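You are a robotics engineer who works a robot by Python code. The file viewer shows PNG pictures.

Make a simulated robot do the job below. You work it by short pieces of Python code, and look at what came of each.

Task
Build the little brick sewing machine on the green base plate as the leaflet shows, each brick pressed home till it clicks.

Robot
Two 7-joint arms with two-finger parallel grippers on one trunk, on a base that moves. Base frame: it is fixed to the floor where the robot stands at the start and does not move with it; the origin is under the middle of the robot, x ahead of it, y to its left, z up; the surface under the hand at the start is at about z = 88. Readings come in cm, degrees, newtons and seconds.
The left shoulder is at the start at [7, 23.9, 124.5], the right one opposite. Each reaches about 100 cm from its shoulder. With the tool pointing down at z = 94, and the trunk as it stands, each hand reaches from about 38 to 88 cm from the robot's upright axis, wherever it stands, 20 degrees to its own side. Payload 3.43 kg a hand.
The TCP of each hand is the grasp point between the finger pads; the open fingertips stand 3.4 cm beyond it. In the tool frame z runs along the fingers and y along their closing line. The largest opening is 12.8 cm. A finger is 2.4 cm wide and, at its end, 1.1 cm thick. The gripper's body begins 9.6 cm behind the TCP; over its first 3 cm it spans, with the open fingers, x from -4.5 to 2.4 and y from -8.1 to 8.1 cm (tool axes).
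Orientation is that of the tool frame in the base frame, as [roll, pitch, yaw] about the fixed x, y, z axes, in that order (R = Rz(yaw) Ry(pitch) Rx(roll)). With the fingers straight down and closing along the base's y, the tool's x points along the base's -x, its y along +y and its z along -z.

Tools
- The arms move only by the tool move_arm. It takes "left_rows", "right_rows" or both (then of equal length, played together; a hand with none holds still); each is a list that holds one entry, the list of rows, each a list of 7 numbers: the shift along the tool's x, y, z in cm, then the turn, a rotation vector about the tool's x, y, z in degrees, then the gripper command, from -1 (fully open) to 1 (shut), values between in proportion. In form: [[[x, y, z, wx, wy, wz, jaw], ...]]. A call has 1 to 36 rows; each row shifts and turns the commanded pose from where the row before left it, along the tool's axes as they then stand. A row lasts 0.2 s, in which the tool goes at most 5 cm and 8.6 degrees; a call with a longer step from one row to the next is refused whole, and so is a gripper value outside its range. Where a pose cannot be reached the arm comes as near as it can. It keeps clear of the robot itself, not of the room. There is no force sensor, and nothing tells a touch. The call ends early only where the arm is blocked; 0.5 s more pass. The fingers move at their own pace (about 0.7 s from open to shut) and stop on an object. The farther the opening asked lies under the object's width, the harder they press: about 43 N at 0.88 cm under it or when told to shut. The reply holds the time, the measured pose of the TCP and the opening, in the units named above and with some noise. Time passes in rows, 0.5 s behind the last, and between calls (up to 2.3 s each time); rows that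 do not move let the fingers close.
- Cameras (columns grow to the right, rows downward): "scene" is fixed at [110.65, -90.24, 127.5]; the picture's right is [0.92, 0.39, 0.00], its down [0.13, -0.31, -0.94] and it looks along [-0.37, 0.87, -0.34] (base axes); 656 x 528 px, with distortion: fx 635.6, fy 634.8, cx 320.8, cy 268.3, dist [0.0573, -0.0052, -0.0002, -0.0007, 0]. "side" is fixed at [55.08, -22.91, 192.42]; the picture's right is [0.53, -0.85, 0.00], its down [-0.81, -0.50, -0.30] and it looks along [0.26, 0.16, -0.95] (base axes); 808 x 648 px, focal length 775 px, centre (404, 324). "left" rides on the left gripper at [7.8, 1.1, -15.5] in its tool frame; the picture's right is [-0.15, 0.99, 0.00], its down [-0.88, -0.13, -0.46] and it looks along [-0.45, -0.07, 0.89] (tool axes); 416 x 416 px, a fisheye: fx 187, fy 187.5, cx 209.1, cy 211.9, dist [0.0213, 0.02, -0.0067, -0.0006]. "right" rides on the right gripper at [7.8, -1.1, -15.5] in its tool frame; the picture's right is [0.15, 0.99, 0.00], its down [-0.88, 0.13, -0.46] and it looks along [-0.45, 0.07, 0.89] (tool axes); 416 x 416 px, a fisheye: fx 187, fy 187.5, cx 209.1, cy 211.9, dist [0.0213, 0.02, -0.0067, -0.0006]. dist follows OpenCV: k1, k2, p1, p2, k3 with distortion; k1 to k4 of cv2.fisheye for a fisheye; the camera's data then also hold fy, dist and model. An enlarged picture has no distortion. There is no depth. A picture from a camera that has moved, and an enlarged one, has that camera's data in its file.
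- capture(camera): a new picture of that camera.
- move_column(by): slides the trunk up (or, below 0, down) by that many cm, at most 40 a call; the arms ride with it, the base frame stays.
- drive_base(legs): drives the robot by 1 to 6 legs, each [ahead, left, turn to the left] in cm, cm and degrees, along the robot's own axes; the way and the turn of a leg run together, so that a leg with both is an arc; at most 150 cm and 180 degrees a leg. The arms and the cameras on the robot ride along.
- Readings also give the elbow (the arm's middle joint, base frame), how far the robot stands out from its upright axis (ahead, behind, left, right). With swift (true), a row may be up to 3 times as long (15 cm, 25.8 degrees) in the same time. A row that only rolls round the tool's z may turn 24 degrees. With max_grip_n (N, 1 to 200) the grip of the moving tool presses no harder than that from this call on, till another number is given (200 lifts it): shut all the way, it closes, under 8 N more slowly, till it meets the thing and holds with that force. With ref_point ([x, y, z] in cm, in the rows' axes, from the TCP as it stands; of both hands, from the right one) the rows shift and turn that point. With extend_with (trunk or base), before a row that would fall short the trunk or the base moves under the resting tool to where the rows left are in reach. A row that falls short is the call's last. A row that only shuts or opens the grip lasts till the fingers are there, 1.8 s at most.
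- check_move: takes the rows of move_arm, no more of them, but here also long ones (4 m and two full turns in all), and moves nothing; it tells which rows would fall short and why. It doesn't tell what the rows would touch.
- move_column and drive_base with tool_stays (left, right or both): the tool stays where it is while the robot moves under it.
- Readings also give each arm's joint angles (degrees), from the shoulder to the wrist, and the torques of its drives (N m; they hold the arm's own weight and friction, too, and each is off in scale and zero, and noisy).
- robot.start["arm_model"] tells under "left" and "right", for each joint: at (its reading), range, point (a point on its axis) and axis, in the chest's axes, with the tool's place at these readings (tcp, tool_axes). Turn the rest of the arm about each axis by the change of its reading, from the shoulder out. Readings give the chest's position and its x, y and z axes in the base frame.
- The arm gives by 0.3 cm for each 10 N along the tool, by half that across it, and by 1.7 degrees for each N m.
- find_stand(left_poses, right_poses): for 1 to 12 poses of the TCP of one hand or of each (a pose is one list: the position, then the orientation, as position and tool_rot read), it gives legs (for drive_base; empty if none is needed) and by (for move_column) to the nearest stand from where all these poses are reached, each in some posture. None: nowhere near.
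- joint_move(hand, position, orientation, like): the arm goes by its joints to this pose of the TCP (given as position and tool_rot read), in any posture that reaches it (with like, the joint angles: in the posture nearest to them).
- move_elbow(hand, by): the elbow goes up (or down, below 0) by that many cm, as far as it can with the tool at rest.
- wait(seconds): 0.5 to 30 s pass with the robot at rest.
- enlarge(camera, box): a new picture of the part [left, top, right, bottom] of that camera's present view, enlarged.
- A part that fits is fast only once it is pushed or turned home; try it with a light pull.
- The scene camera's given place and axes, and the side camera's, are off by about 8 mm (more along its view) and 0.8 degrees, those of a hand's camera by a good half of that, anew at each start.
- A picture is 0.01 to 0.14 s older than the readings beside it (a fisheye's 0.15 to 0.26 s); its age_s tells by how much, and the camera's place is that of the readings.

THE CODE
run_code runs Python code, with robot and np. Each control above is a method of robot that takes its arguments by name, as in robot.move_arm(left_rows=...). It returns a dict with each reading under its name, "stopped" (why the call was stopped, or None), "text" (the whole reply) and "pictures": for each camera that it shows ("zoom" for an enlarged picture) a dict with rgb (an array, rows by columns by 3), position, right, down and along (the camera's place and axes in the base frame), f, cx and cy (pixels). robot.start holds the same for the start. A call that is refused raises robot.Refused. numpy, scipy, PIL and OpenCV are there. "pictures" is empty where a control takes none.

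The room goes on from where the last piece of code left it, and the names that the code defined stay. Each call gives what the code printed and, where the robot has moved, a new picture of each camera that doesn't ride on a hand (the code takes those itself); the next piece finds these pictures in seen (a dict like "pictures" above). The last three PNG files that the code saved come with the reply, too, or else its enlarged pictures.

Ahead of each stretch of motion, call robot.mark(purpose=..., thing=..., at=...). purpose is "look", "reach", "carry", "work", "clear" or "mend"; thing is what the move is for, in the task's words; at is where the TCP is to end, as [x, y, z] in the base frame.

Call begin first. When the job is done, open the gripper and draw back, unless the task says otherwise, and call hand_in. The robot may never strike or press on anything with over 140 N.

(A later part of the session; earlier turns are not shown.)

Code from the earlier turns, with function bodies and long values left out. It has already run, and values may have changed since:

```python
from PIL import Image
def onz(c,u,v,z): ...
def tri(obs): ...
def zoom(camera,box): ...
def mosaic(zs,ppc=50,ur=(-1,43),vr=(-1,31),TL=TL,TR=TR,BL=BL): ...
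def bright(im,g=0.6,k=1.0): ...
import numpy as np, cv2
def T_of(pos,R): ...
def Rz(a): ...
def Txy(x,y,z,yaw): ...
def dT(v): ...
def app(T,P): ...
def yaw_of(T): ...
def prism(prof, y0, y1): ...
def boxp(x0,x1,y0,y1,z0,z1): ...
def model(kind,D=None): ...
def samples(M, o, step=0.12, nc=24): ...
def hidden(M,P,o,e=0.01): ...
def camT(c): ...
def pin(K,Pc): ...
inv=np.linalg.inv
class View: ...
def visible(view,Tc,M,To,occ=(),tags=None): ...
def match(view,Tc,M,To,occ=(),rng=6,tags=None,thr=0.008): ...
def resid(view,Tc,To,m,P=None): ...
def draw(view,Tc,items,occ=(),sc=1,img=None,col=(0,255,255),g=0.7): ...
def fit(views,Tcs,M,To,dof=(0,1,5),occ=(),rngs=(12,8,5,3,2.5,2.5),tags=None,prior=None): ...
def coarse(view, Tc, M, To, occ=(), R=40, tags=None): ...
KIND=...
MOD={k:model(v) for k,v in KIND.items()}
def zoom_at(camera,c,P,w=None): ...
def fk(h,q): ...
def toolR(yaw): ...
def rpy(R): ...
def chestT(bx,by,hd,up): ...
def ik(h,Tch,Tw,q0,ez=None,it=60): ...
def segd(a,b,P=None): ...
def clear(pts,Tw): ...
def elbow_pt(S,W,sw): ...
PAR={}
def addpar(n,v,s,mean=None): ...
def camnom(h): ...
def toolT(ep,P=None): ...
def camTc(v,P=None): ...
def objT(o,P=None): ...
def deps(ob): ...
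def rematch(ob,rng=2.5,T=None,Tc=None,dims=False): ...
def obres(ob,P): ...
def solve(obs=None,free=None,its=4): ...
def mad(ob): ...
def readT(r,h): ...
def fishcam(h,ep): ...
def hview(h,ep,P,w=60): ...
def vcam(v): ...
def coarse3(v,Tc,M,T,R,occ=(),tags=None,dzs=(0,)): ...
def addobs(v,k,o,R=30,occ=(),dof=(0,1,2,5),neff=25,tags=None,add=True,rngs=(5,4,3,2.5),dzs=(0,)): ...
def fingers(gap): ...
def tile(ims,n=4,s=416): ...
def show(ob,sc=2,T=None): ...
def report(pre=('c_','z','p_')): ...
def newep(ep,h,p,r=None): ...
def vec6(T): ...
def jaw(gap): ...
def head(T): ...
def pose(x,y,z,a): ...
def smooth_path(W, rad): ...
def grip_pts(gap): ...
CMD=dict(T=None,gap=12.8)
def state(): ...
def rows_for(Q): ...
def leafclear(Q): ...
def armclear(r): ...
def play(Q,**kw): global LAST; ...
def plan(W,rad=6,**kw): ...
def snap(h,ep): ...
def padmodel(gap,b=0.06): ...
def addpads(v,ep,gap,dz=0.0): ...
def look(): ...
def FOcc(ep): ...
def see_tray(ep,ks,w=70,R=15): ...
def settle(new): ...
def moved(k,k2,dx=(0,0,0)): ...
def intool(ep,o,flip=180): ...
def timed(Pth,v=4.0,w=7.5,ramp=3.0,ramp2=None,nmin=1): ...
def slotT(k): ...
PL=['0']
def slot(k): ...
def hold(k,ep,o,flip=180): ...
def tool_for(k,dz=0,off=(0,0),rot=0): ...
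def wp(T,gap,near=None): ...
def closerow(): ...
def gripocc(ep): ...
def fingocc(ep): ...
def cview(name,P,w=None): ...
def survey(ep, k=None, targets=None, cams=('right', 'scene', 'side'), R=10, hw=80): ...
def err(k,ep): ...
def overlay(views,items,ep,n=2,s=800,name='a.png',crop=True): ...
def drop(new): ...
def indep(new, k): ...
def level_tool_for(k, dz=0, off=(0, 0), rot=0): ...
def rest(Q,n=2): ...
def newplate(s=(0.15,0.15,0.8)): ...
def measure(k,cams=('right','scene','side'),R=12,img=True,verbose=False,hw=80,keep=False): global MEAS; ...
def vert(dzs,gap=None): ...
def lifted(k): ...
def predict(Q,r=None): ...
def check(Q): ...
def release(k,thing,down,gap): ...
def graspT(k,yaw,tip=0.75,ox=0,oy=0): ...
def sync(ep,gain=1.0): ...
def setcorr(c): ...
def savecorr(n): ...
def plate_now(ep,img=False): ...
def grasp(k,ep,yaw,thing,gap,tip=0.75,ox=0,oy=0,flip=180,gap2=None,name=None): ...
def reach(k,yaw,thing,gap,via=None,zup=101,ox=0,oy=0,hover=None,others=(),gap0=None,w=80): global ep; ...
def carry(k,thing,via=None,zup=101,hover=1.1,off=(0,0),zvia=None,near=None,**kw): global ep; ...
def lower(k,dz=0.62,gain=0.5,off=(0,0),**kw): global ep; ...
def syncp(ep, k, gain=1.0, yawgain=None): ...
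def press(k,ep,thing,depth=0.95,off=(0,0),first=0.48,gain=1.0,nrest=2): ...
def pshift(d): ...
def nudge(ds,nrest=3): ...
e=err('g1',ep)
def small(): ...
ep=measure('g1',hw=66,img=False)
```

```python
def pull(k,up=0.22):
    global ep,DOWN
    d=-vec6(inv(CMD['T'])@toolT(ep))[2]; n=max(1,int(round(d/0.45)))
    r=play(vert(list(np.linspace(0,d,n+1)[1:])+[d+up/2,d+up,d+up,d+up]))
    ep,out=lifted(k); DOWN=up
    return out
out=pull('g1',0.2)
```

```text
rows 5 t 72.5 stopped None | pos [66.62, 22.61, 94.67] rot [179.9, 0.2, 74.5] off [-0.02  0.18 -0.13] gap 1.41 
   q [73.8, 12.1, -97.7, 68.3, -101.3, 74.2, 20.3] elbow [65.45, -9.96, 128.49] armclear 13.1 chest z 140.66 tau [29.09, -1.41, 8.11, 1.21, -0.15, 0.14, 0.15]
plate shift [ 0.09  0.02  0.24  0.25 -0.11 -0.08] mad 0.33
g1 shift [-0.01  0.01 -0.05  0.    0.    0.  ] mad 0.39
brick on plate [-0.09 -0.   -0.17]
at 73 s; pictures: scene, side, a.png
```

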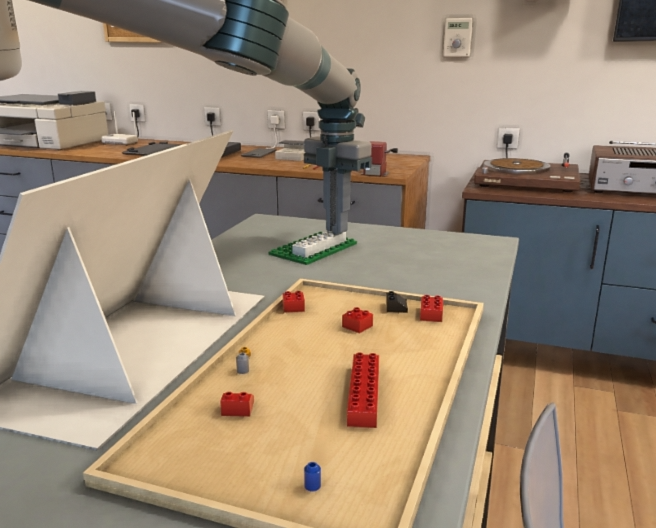

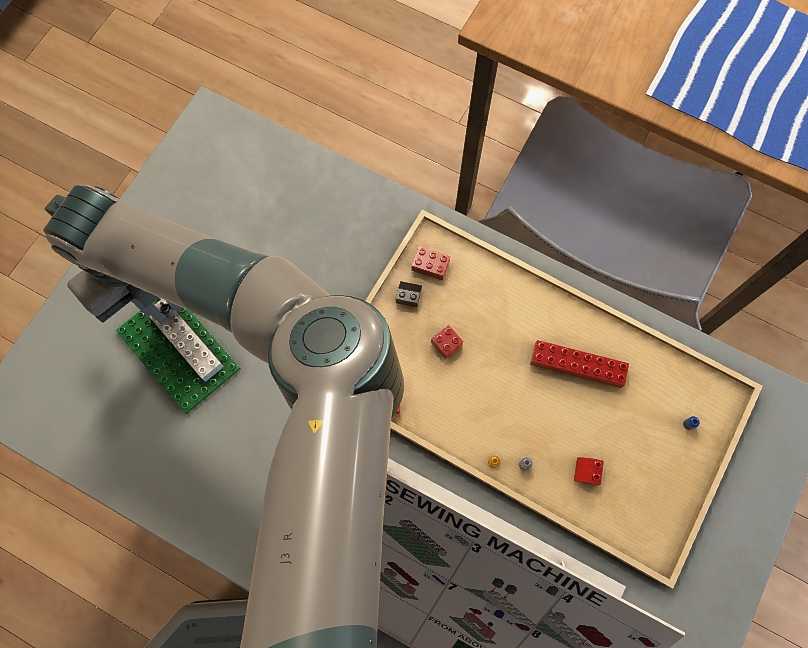

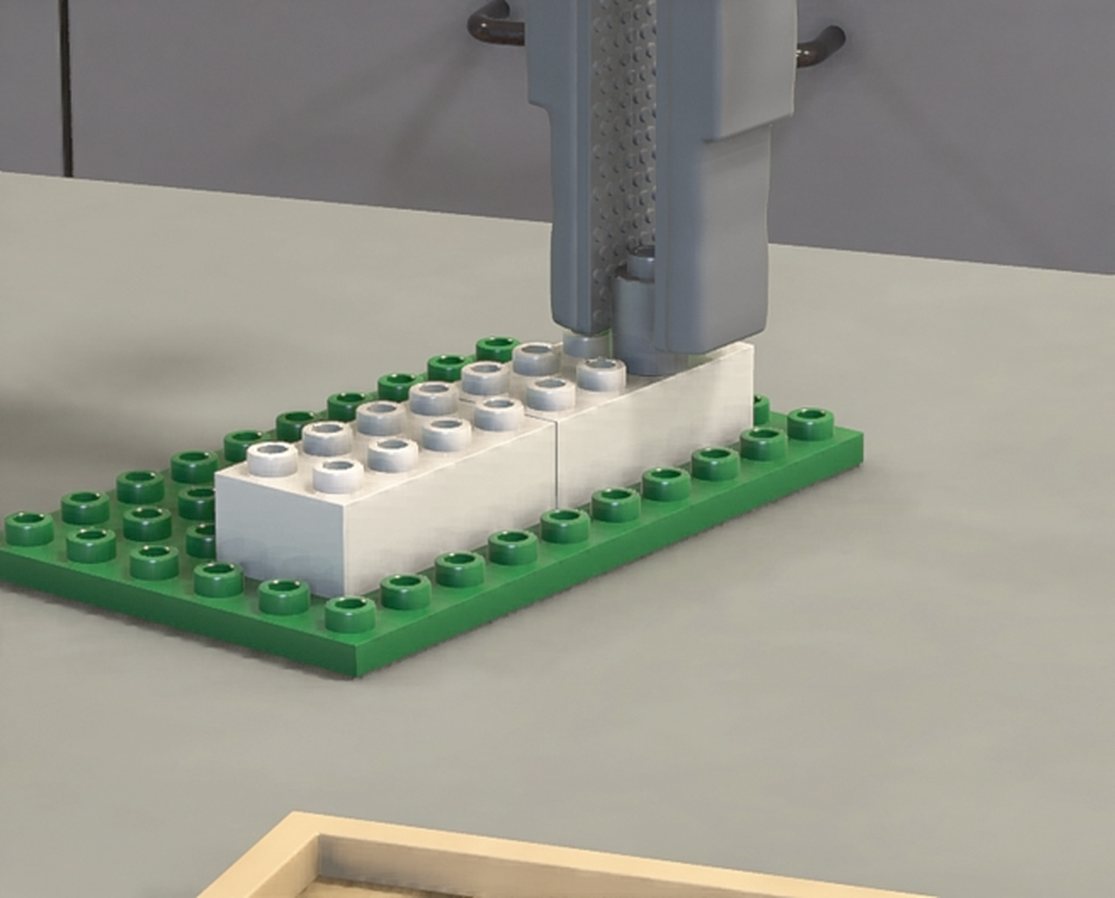

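```python
def reproj(v_from,v_to):
    # same camera and axes: only the intrinsics differ
    s=v_to.K[0]/v_from.K[0]; M=np.array([[s,0,v_to.K[1]-s*v_from.K[1]],[0,s,v_to.K[2]-s*v_from.K[2]]])
    return cv2.warpAffine(v_from.rgb,M,v_to.rgb.shape[1::-1],flags=cv2.INTER_CUBIC)
def pullcheck(k):
    views=MEAS[2]; out=[]
    P=objT(('held',k,ep))[:3,3]+[0,0,0.6]
    for name in('scene','right'):
        vb=[v for v in views if v.name==name][0 if name=='scene' else 1]
        va=cview('scene',P) if name=='scene' else hview('right',ep,objT(('plate',PL[0]))[:3,3],125)
        A=reproj(va,vb); B=vb.rgb
        green=lambda im:((im[...,1].astype(int)-np.maximum(im[...,0],im[...,2]))>14)
        m=cv2.dilate((green(B)).astype(np.uint8),np.ones((5,5),np.uint8))&cv2.erode((A.sum(2)>0).astype(np.uint8),np.ones((25,25),np.uint8))
        g=lambda im:cv2.GaussianBlur(np.sqrt(im[...,1].astype(np.float32))-0.6*np.sqrt(im[...,0].astype(np.float32)),(0,0),1.0)
        ga,gb=g(A),g(B); best=None
        for dy in range(-14,15):
            for dx in range(-8,9):
                a=np.roll(ga,(-dy,-dx),(0,1))[m>0]; c=np.corrcoef(a,gb[m>0])[0,1]
                if best is None or c>best[0]: best=(c,dx,dy)
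        dist=np.linalg.norm(P-camTc(vb)[:3,3]); print(name,'plate moved in picture by',best[1:], 'px = up',round(-best[2]*dist/vb.K[0],2),'cm; corr',round(best[0],3))
        if name=='scene': out=[B,A]
    Image.fromarray(bright(np.hstack(out),0.75)).save('a.png')
pullcheck('g1')
```

```text
scene plate moved in picture by (0, -2) px = up 0.07 cm; corr 0.981
right plate moved in picture by (0, 0) px = up 0.0 cm; corr 0.996
at 73 s; pictures: a.png
```

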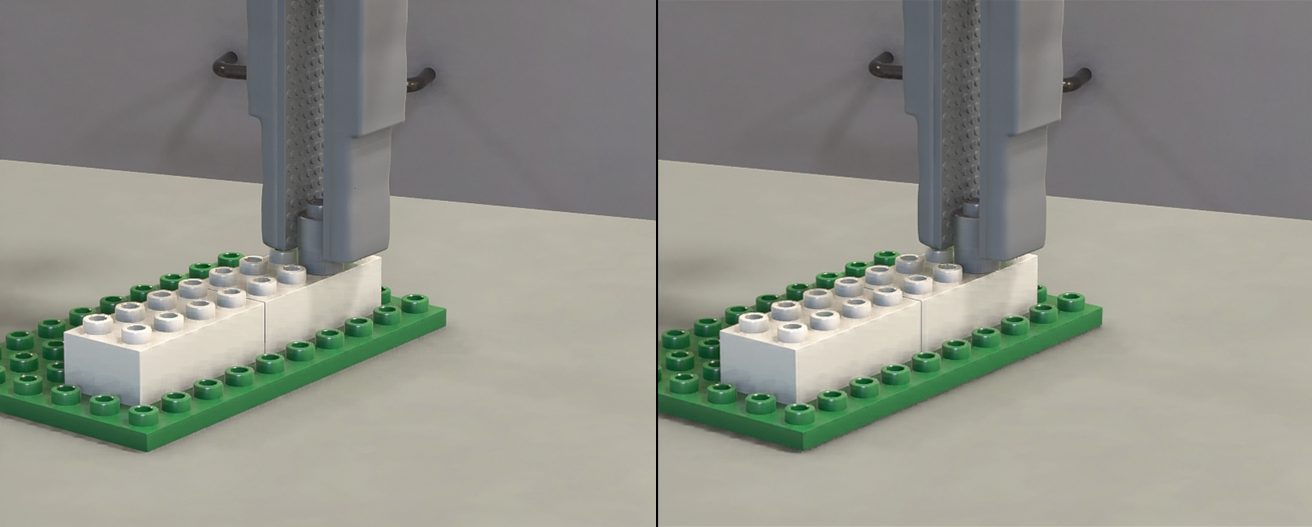

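```python
def pullcheck(k):
    views=MEAS[2]; out=[]; res={}
    P=objT(('held',k,ep))[:3,3]+[0,0,0.6]
    for name in('scene','right'):
        vb=[v for v in views if v.name==name][0 if name=='scene' else 1]
        va=cview('scene',P) if name=='scene' else hview('right',ep,objT(('plate',PL[0]))[:3,3],125)
        A=reproj(va,vb); B=vb.rgb
        green=lambda im:((im[...,1].astype(int)-np.maximum(im[...,0],im[...,2]))>14)
        m=cv2.dilate((green(B)).astype(np.uint8),np.ones((5,5),np.uint8))&cv2.erode((A.sum(2)>0).astype(np.uint8),np.ones((29,29),np.uint8),borderValue=0)
        g=lambda im:cv2.GaussianBlur(np.sqrt(im[...,1].astype(np.float32))-0.6*np.sqrt(im[...,0].astype(np.float32)),(0,0),1.0)
        ga,gb=g(A),g(B); best=None; yy,xx=np.nonzero(m)
        for dy in range(-13,14):
            for dx in range(-8,9):
                c=np.corrcoef(ga[yy+dy,xx+dx],gb[yy,xx])[0,1]
                if best is None or c>best[0]: best=(c,dx,dy)
        dist=np.linalg.norm(P-camTc(vb)[:3,3]); res[name]=(-best[2]*dist/vb.K[0]/0.95,best)
        print(name,'plate moved in picture by',best[1:],'px','= up %.2f cm'%res[name][0] if name=='scene' else '','corr',round(best[0],3))
        if name=='scene': out=[B,A]
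    Image.fromarray(bright(np.hstack(out),0.75)).save('a.png'); return res
def pull(k,up=0.33):
    global ep,DOWN
    d=-vec6(inv(CMD['T'])@toolT(ep))[2]; n=max(1,int(round(d/0.45)))
    r=play(vert(list(np.linspace(0,d,n+1)[1:])+[d+up/2,d+up,d+up,d+up]))
    ep=look(); DOWN=up; return pullcheck(k)
r=play(vert([0.15,0.15])); ep=look(); res=pullcheck('g1')
```

```text
rows 2 t 73.0 stopped None | pos [66.51, 22.42, 94.9] rot [179.9, 0.2, 74.5] off [-0.13 -0.01 -0.05] gap 1.41 
   q [74.0, 12.3, -97.7, 68.7, -101.3, 74.3, 20.5] elbow [65.73, -10.58, 128.4] armclear 13.3 chest z 140.67 tau [29.01, -1.78, 9.34, 0.11, -0.11, 0.22, 0.22]
scene plate moved in picture by (-1, -5) px = up 0.18 cm corr 0.974
right plate moved in picture by (0, 0) px  corr 0.995
at 73 s; pictures: scene, side, a.png
```

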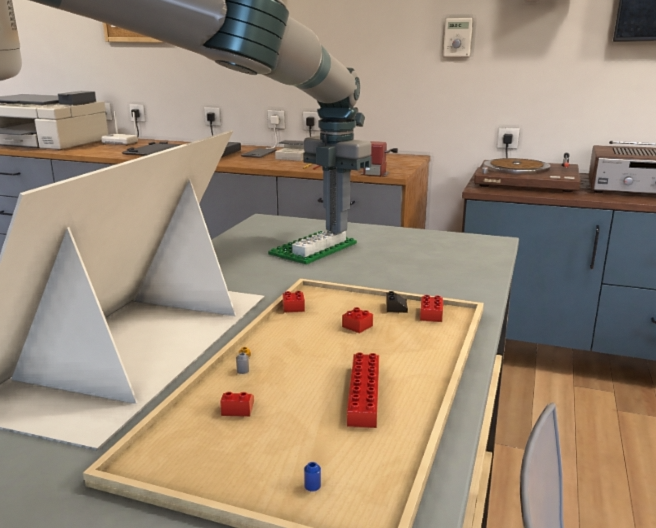

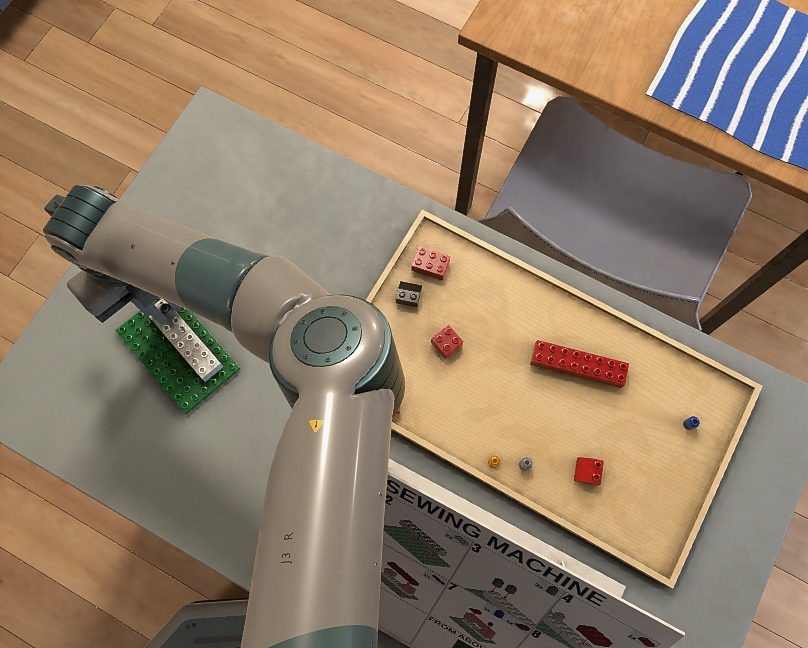

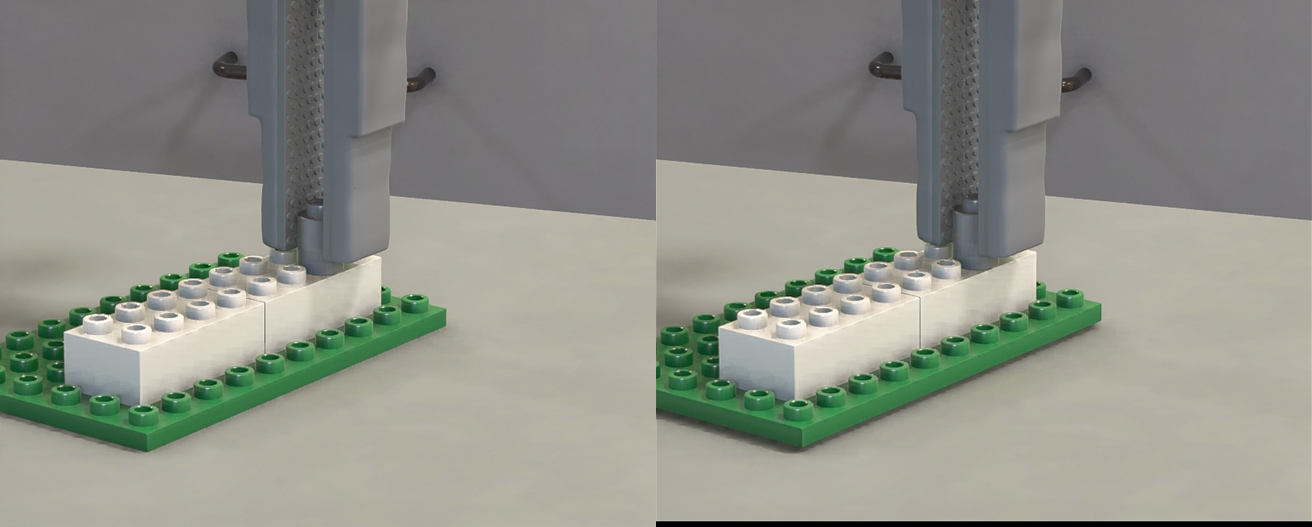

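```python
r=release('g1','first grey round brick',0.3,4.0)
r=reach('g2',119.5,'second grey round brick',3.6,others=('yel','rs'),via=[78,0],zup=102)
```

```text
rows 4 t 74.1 stopped None | pos [66.46, 22.59, 94.52] rot [180.0, 0.3, 74.5] off [-0.18  0.16 -0.13] gap 4.02 
   q [73.7, 12.1, -97.7, 68.2, -101.3, 74.1, 20.2] elbow [65.3, -10.23, 128.64] armclear 13.0 chest z 140.67 tau [28.19, -2.49, 8.72, 0.06, -0.06, 0.13, 0.2]
rows 25 hand-leaflet 4.7 arm axis-leaflet 12.2 pred q [  72.   78. -106.  109. -105.   61.  -48.] elbow [ 63. -56. 136.] | every row is in reach
rows 25 t 79.9 stopped None | pos [74.79, -29.44, 95.3] rot [-179.8, 0.0, 119.4] off [-0.06  0.16 -0.04] gap 3.67 
   q [73.6, 78.0, -106.7, 109.5, -105.8, 60.6, -47.4] elbow [62.47, -56.07, 136.55] armclear 12.0 chest z 140.61 tau [11.26, 3.78, 8.36, 0.77, -0.1, 0.08, 0.3]
g2 [-0.07  0.13  0.05] 0.38 118
yel [-0.04  0.09 -0.18] 0.41 119
rs [-0.02  0.07 -0.1 ] 0.23 279
mad [0.47, 0.5, 0.24]
o_g2 [ 74.84 -29.59   0.  ] [0.02 0.02 0.  ]
n_R28 [-0.1  -0.01 -0.04 -0.02 -0.02  0.03] [0.02 0.02 0.02 0.06 0.05 0.03]
actual-cmd [ 0.03 -0.03 -0.05  0.12 -0.01  0.15]
brick in tool [-0.02  0.04  6.66] yaw diff -29.345376815336493
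plate [  63.16   19.03 -105.57] [('sc', 'plate', 0.38), ('sc', 'w1', 0.62), ('sc', 'w2', 0.59), ('sc', 'g1', 0.41), ('si', 'plate', 0.39), ('si', 'w1', 0.27), ('si', 'w2', 0.31), ('si', 'g1', 0.39)]
at 80 s; pictures: scene, side, a.png
```

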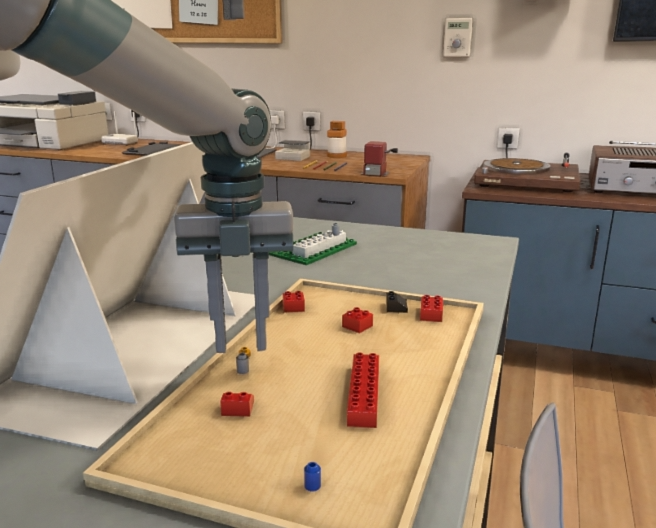

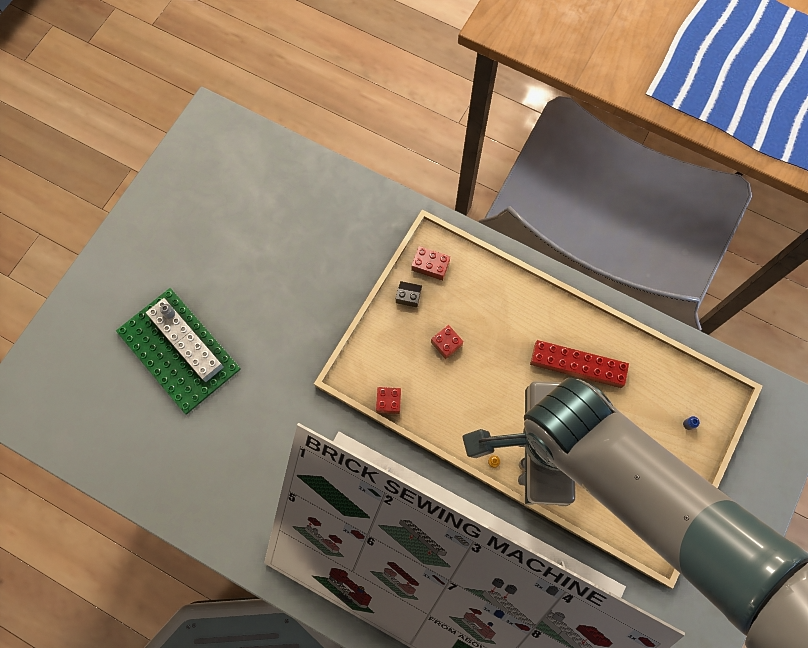

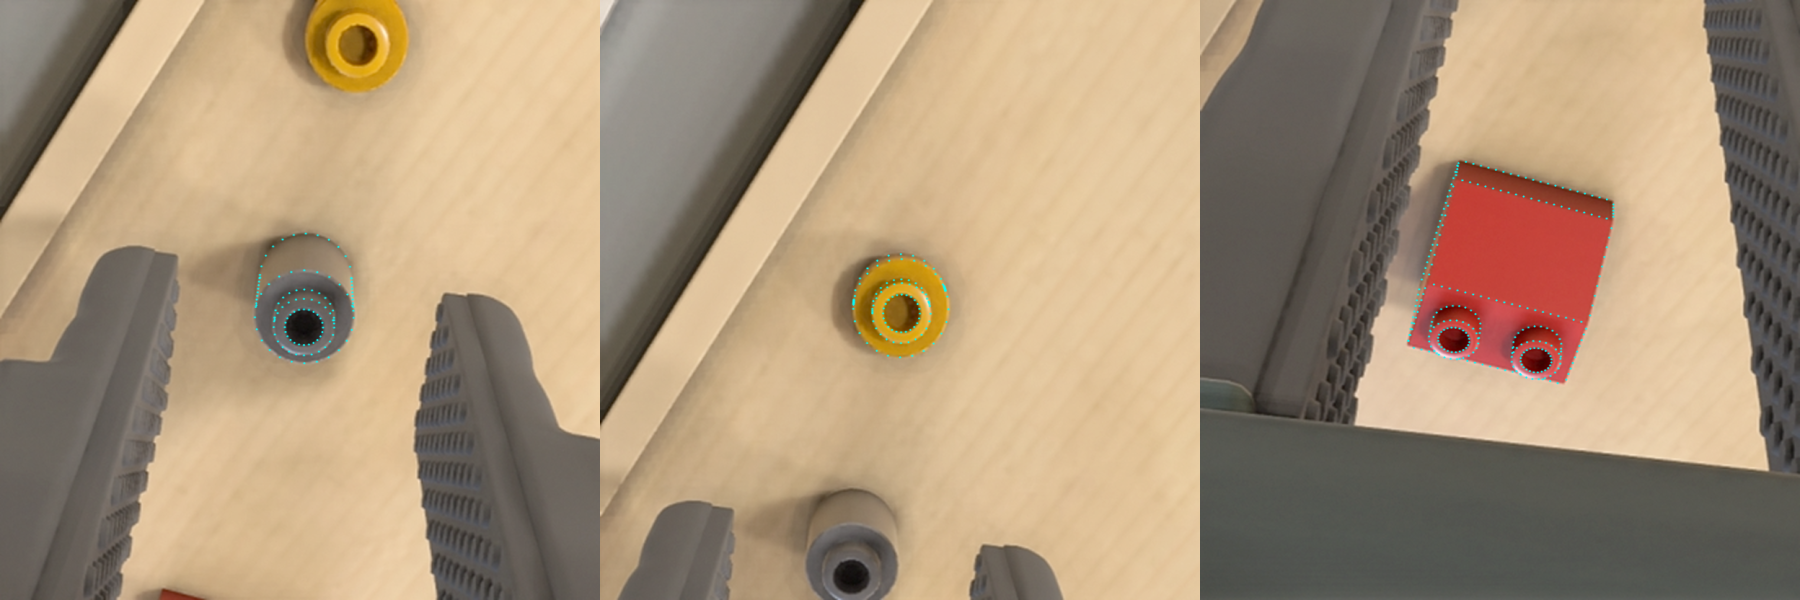

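```python
HP=0.645
_sync=sync
def sync(ep,gain=0.5): _sync(ep,gain)
r=grasp('g2',ep,119.5,'second grey round brick',3.6,gap2=3.0)
assert 1.2<r['right_finger_gap']<1.7
r=carry('g2','second grey round brick',hw=66,hover=0.9,via=[78,0])
```

```text
corr g2 [-0.03 -0.01  0.11] [ 0.39 -0.02  0.16]
rows 8 t 81.9 stopped None | pos [74.73, -29.54, 93.14] rot [-179.7, -0.1, 119.4] off [-0.11  0.05  0.26] gap 1.43 
   q [71.1, 76.4, -107.3, 107.3, -106.8, 57.8, -47.1] elbow [62.84, -55.23, 135.68] armclear 10.9 chest z 140.61 tau [12.33, 5.46, 7.34, 0.3, -0.05, 0.25, 0.23]
rows 26 hand-leaflet 4.8 arm axis-leaflet 11.2 pred q [ 75.   9. -99.  65. -99.  73. -25.] elbow [ 65.  -8. 129.] | every row is in reach
rows 26 t 87.7 stopped None | pos [65.43, 24.5, 95.27] rot [-179.9, 0.1, 119.4] off [-0.    0.29 -0.26] gap 1.43 
   q [75.6, 9.6, -99.3, 67.1, -99.2, 73.8, -23.6] elbow [64.85, -8.37, 129.29] armclear 14.0 chest z 140.32 tau [28.14, -1.68, 7.63, 0.33, -0.26, 0.15, 0.25]
fits 15 median mad 0.39 poor []
   ('right',) [-0.16  0.05  0.7  -0.06  0.24 -0.03]
   ('scene', 'side') [-0.27  0.08  0.63 -0.06  0.24 -0.03]
err [-0.15  0.06  0.67 -0.06  0.24 -0.05] grip [ 0.11 -0.01 -0.11 -0.04  0.32  0.  ]
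plate [  63.16   19.02 -105.56] n [ 0.08 -0.03 -0.04 -0.07  0.01  0.01] actual-cmd [ 0.26  0.06  0.12  0.02 -0.08  0.03]
at 88 s; pictures: scene, side, a.png
```

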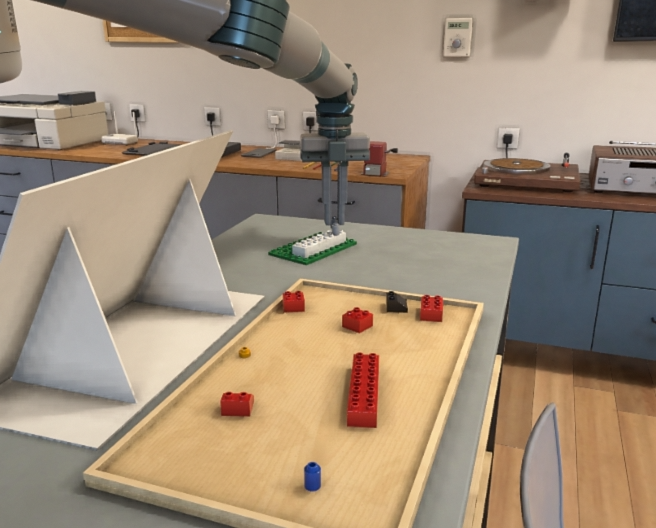

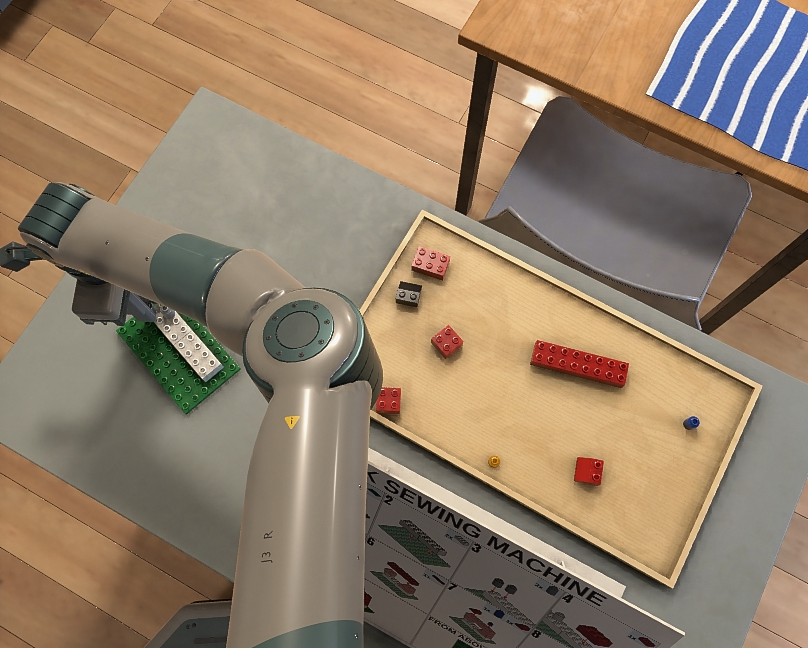

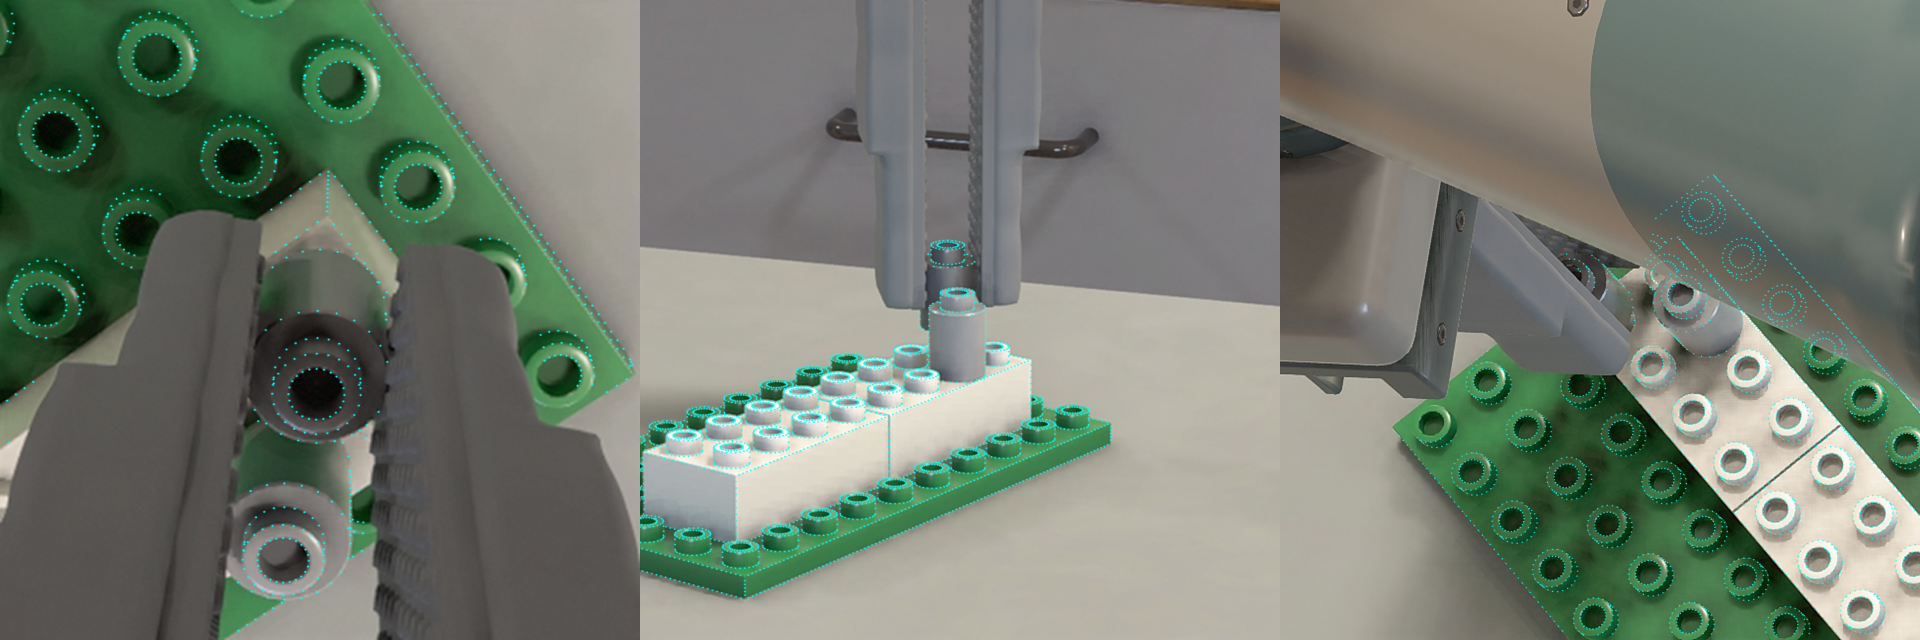

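```python
def nudge(k,ds,nrest=2,dyaw=0):
    s=np.array(state()); R=slot(k)[:3,:3]; Q=[np.r_[s[:3]+R@np.array(d,float),s[3]+dyaw,s[4]] for d in ds]
    return play(rest(np.array(Q),nrest))
def engage(k,tol=0.05,hw=80,maxit=3):
    global ep
    rnd=KIND[k][0]=='round'; half=0 if rnd else (KIND[k][1]*0.8-0.8 if KIND[k][0]=='box' else 0.8)
    for it in range(maxit+1):
        e=err(k,ep); yw=0 if rnd else e[5]; bad=np.hypot(e[0],e[1])+abs(np.radians(yw))*half*0.7
        if bad<tol and e[2]<0.7: break
        if it==maxit: print('not aligned'); small(); return False
        dz=(0.52 if bad>0.1 else 0.46)-e[2]; dz=min(dz,0.0) if e[2]>0.45 else 0.5-e[2]; d=-0.8*e[:2]
        nudge(k,[(d[0]*0.6,d[1]*0.6,dz*0.5),(d[0],d[1],dz)],2,-0.7*yw if abs(yw)>0.2 else 0); ep=measure(k,hw=hw,img=False)
    d=-0.5*e[:2]; dz=0.13-e[2]
    nudge(k,[(d[0],d[1],min(0,0.4-e[2])),(d[0],d[1],dz)],2); ep=measure(k,hw=hw,img=False); small(); e=err(k,ep)
    ok=e[2]<0.36 and np.hypot(e[0],e[1])<0.05; print('engaged',ok); return ok
def home(k,thing,depth,hw=80):
    # depth: overtravel beyond the home height
    global ep
    robot.mark(purpose='work',thing=thing,at=[float(t) for t in level_tool_for(k,0)[:3,3]])
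    e=err(k,ep); d=-vec6(inv(CMD['T'])@toolT(ep))[2]; tot=depth+e[2]-d; n=max(1,int(np.ceil(tot/0.25)))
    nudge(k,[(0,0,-z) for z in np.linspace(0,tot,n+1)[1:]],3); ep=measure(k,hw=hw,img=False); small(); e=err(k,ep)
    ok=abs(e[2])<0.07; print('home',ok); return ok
ok=engage('g2',hw=66)
if ok: ok=home('g2','second grey round brick',0.45,hw=66)
if ok: res=pull('g2')
```

```text
rows 4 t 88.6 stopped None | pos [65.42, 24.13, 95.22] rot [-179.9, 0.1, 119.4] off [-0.03  0.05 -0.16] gap 1.43 
   q [75.5, 9.9, -99.3, 67.5, -99.3, 73.7, -23.5] elbow [65.14, -8.5, 129.31] armclear 13.9 chest z 140.32 tau [27.91, -2.01, 7.53, 0.45, -0.3, 0.01, 0.23]
fits 16 median mad 0.33 poor []
   ('right',) [ 0.08 -0.04  0.58  0.15 -0.02 -0.01]
   ('scene', 'side') [-0.11 -0.    0.48  0.15 -0.02 -0.  ]
err [ 0.1  -0.04  0.54  0.15 -0.02 -0.02] grip [ 0.13  0.   -0.14  0.14  0.07 -0.  ]
plate [  63.16   19.02 -105.56] n [ 0.1   0.03 -0.03 -0.09  0.02  0.02] actual-cmd [ 0.15  0.    0.07 -0.   -0.09  0.02]
rows 4 t 89.5 stopped None | pos [65.38, 24.29, 95.36] rot [-179.9, 0.1, 119.4] off [-0.06  0.12  0.  ] gap 1.43 
   q [75.5, 9.8, -99.3, 67.3, -99.3, 73.7, -23.5] elbow [64.77, -8.41, 128.98] armclear 13.9 chest z 140.32 tau [27.6, -3.02, 8.37, -0.36, -0.14, -0.01, 0.14]
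fits 15 median mad 0.37 poor []
   ('right',) [ 0.01 -0.    0.58  0.04 -0.01 -0.04]
   ('scene', 'side') [-0.13  0.02  0.47  0.04 -0.01 -0.03]
err [ 0.04 -0.    0.52  0.04 -0.01 -0.05] grip [ 0.12 -0.01 -0.11  0.05  0.09 -0.  ]
plate [  63.16   19.02 -105.56] n [ 0.02  0.03 -0.01 -0.09  0.01  0.01] actual-cmd [ 0.12  0.02  0.09  0.01 -0.1   0.04]
rows 4 t 90.4 stopped None | pos [65.27, 24.24, 95.25] rot [180.0, 0.1, 119.5] off [-0.16  0.06  0.28] gap 1.43 
   q [75.4, 9.8, -99.4, 67.3, -99.5, 73.5, -23.3] elbow [64.77, -8.38, 128.99] armclear 13.8 chest z 140.35 tau [25.8, -2.22, 7.11, -1.05, -0.01, 0.17, 0.14]
fits 16 median mad 0.33999999999999997 poor []
   ('right',) [-0.   -0.08  0.45  0.15  0.12 -0.05]
   ('scene', 'side') [ 0.   -0.07  0.42  0.15  0.12 -0.04]
err [ 0.01 -0.07  0.43  0.15  0.12 -0.06] grip [ 0.12 -0.   -0.12 -0.01  0.18 -0.  ]
plate [  63.16   19.02 -105.56] n [ 0.04  0.05  0.04 -0.06  0.02  0.05] actual-cmd [ 0.13 -0.07 -0.21 -0.16 -0.06  0.05]
engaged False
at 90 s; pictures: scene, side, a.png
```

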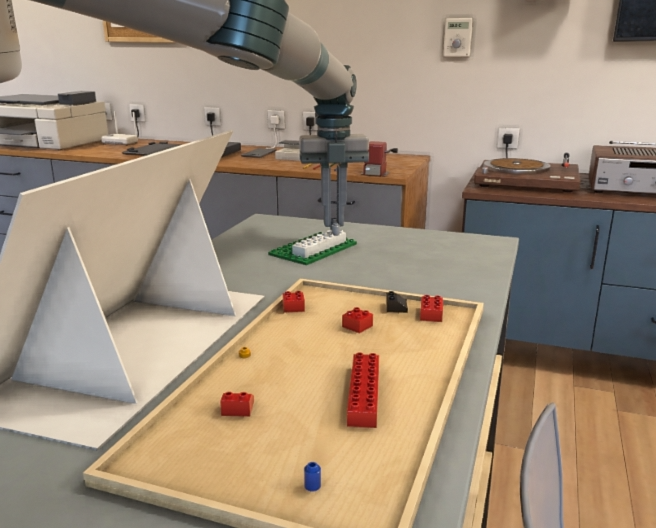

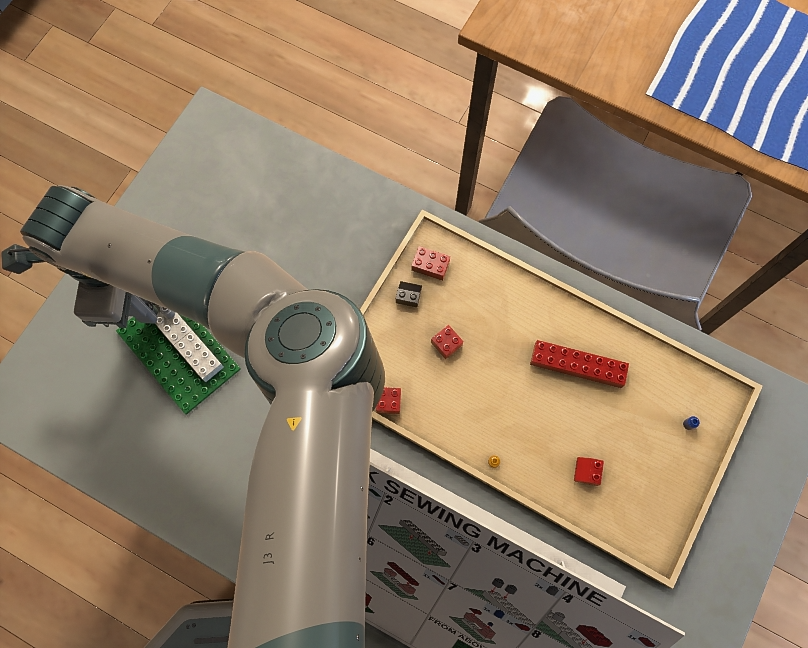

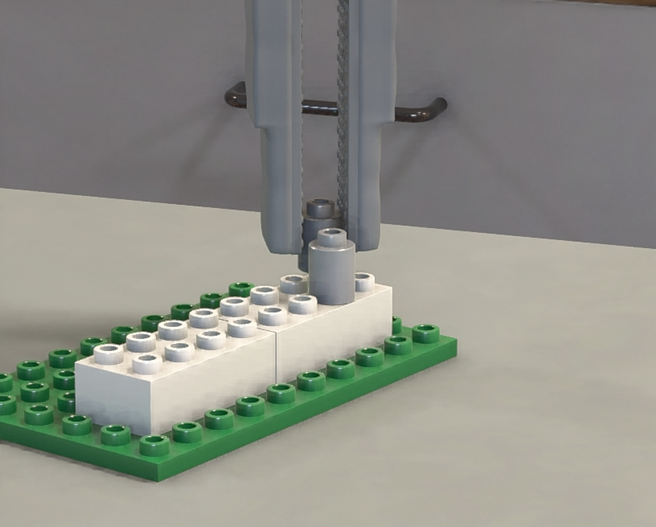

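```python
r=nudge('g2',[(0,0.03,0.13),(0,0.1,0.13),(0,0.1,0.1)],2); ep=measure('g2',hw=66,img=False); small()
```

```text
rows 5 t 91.5 stopped None | pos [65.37, 24.33, 95.06] rot [-179.9, 0.1, 119.5] off [-0.15  0.1  -0.01] gap 1.43 
   q [75.3, 9.7, -99.4, 66.9, -99.3, 73.6, -23.7] elbow [64.92, -8.2, 128.85] armclear 13.8 chest z 140.34 tau [28.07, -1.14, 8.09, 0.84, -0.15, -0.01, 0.17]
fits 15 median mad 0.32 poor []
   ('right',) [-0.02  0.01  0.39  0.21  0.    0.03]
   ('scene', 'side') [-0.07  0.03  0.29  0.21  0.    0.06]
err [0.01 0.01 0.31 0.21 0.   0.03] grip [ 0.12  0.   -0.12  0.23  0.13 -0.  ]
plate [  63.17   19.01 -105.61] n [ 0.03  0.04  0.05 -0.06  0.01  0.04] actual-cmd [ 0.12 -0.07  0.    0.01 -0.13  0.01]
at 92 s; pictures: scene, side, a.png
```

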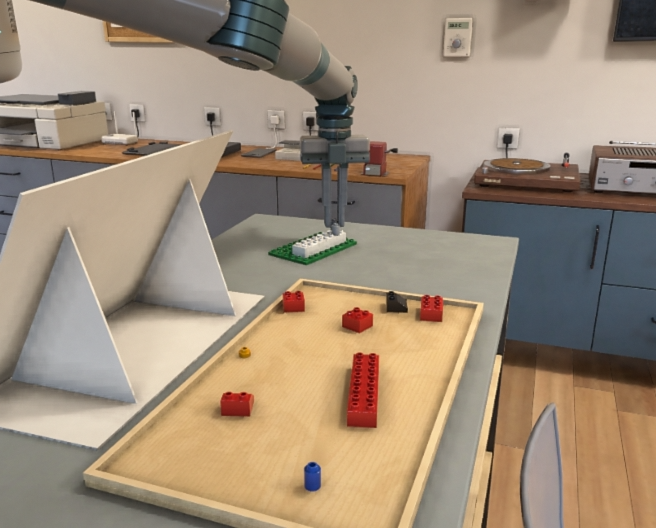

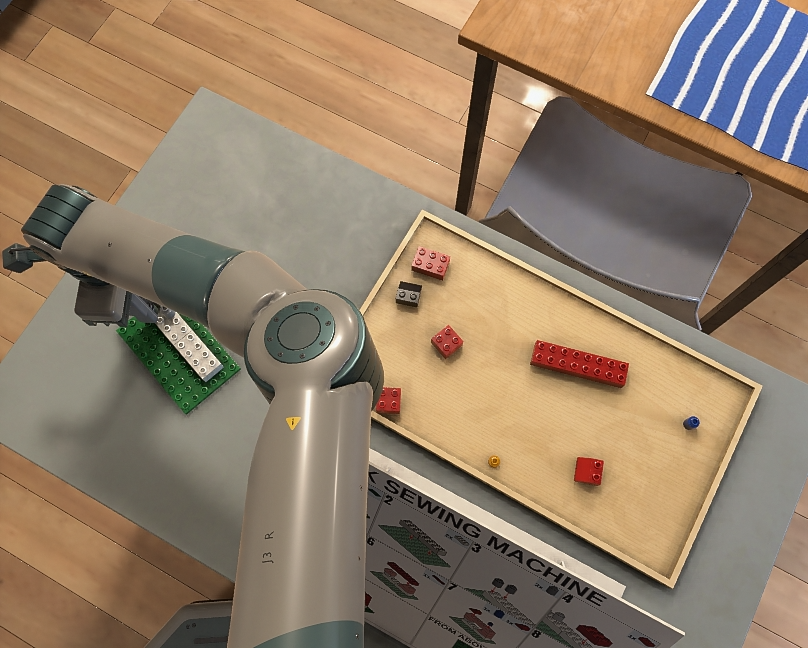

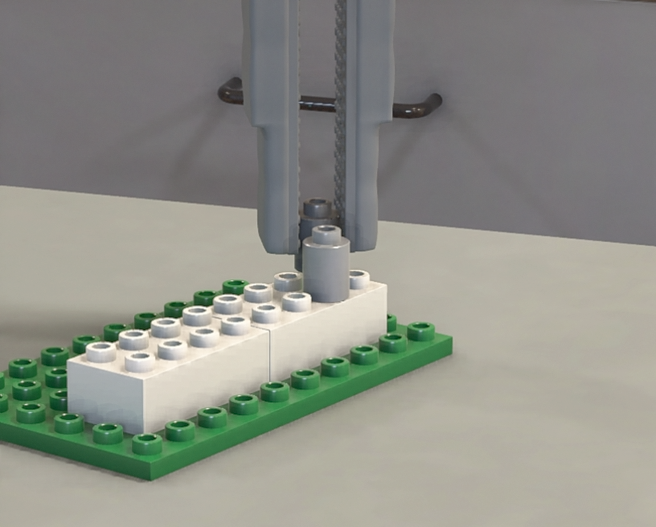

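```python
ok=home('g2','second grey round brick',0.4,hw=66)
if ok: res=pull('g2',0.4)
```

```text
rows 6 t 92.8 stopped None | pos [65.34, 24.32, 94.74] rot [-179.9, 0.1, 119.5] off [-0.18  0.09  0.39] gap 1.43 
   q [75.0, 9.4, -99.4, 66.1, -99.4, 73.3, -24.2] elbow [64.71, -8.45, 128.74] armclear 13.5 chest z 140.32 tau [23.62, -3.47, 5.79, -0.36, -0.27, -0.2, 0.18]
fits 16 median mad 0.35 poor []
   ('right',) [-0.01  0.02  0.03  0.38  0.2   0.11]
   ('scene', 'side') [ 0.    0.02 -0.01  0.38  0.2   0.15]
err [ 0.01  0.02 -0.    0.38  0.2   0.1 ] grip [ 0.12  0.01 -0.13  0.35  0.27 -0.  ]
plate [  63.22   19.04 -105.66] n [ 0.03  0.03  0.04 -0.07  0.01  0.08] actual-cmd [ 0.11 -0.02 -0.41 -0.04 -0.06 -0.01]
home True
rows 5 t 93.9 stopped None | pos [65.51, 24.29, 95.03] rot [-179.9, 0.0, 119.5] off [-0.01  0.06 -0.13] gap 1.43 
   q [75.3, 9.7, -99.3, 66.9, -99.4, 73.6, -23.8] elbow [65.04, -8.4, 128.73] armclear 13.7 chest z 140.28 tau [28.93, -2.51, 8.05, -0.18, -0.03, 0.18, 0.2]
scene plate moved in picture by (1, -4) px = up 0.14 cm corr 0.81
right plate moved in picture by (1, -1) px  corr 0.963
at 94 s; pictures: scene, side, a.png
```

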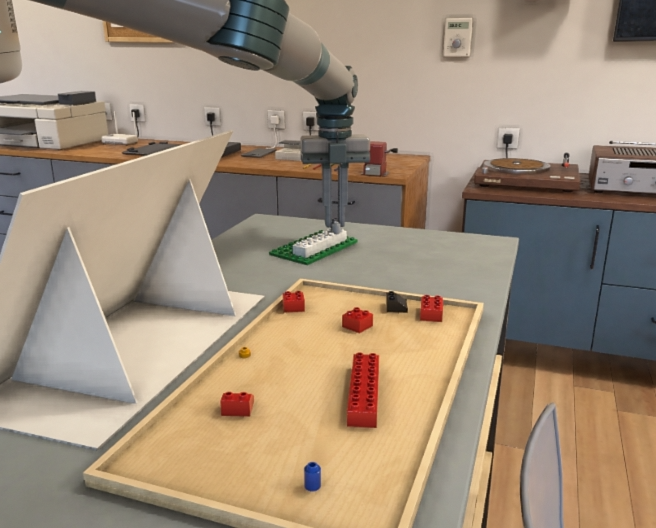

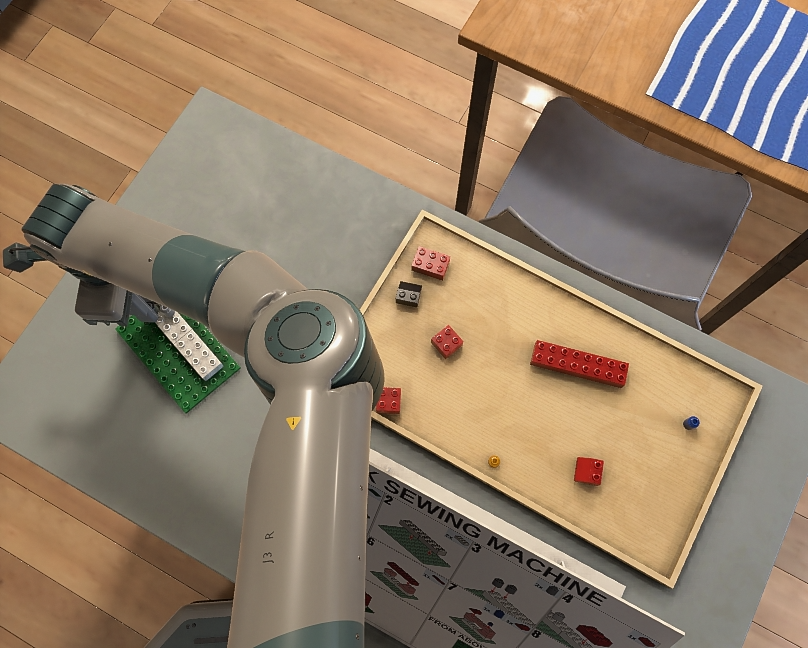

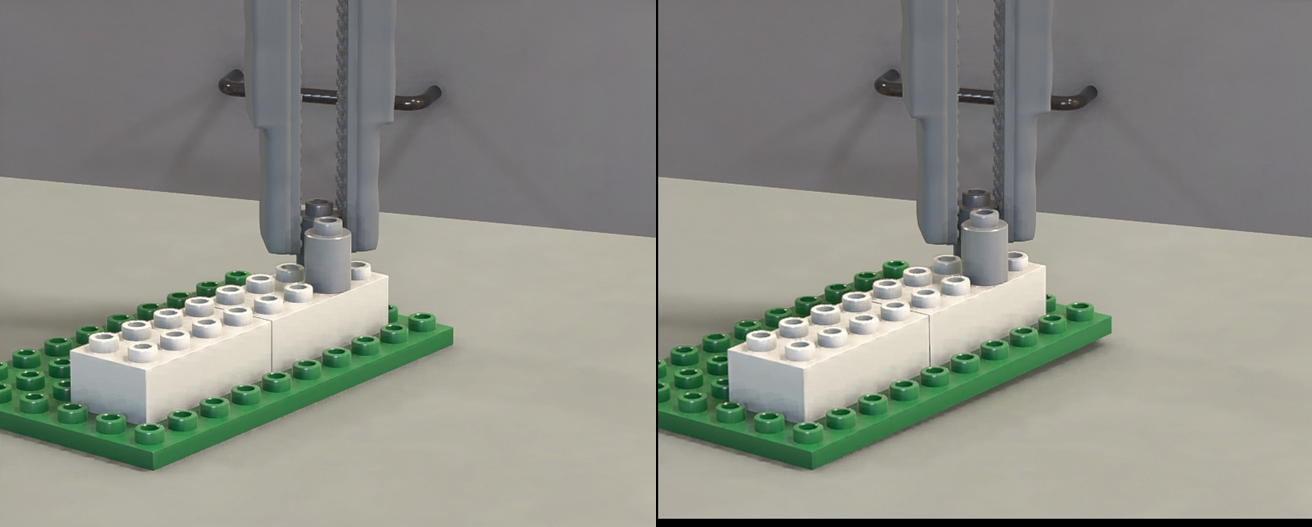

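```python
vb=[v for v in MEAS[2] if v.name=='right'][0]; va=hview('right',ep,objT(('held','g2',ep))[:3,3]+[0,0,0.6],66)
A=reproj(va,vb); B=vb.rgb
crop=lambda im:cv2.resize(bright(im[110:310,110:310],0.55),None,fx=4,fy=4,interpolation=cv2.INTER_CUBIC)
Image.fromarray(np.hstack([crop(B),crop(A)])).save('a.png')
T0=objT(('held','g2',ep)); occ=[(fingocc(ep)[0],toolT(ep))]
for v,Tc in((vb,camTc(va)),(va,camTc(va))):
    T,info=fit([v],[Tc],MOD['g2'],T0,dof=(0,1,4),occ=occ,rngs=(4,3,2.2),prior=[.3,.3,5]); print(vec6(inv(T0)@T),info['mad'])
```

```text
[-0.   -0.    0.   -0.    0.09 -0.  ] 0.42182787054778326
[-0.01 -0.    0.   -0.    0.11 -0.  ] 0.40168917703732016
at 94 s; pictures: a.png
```

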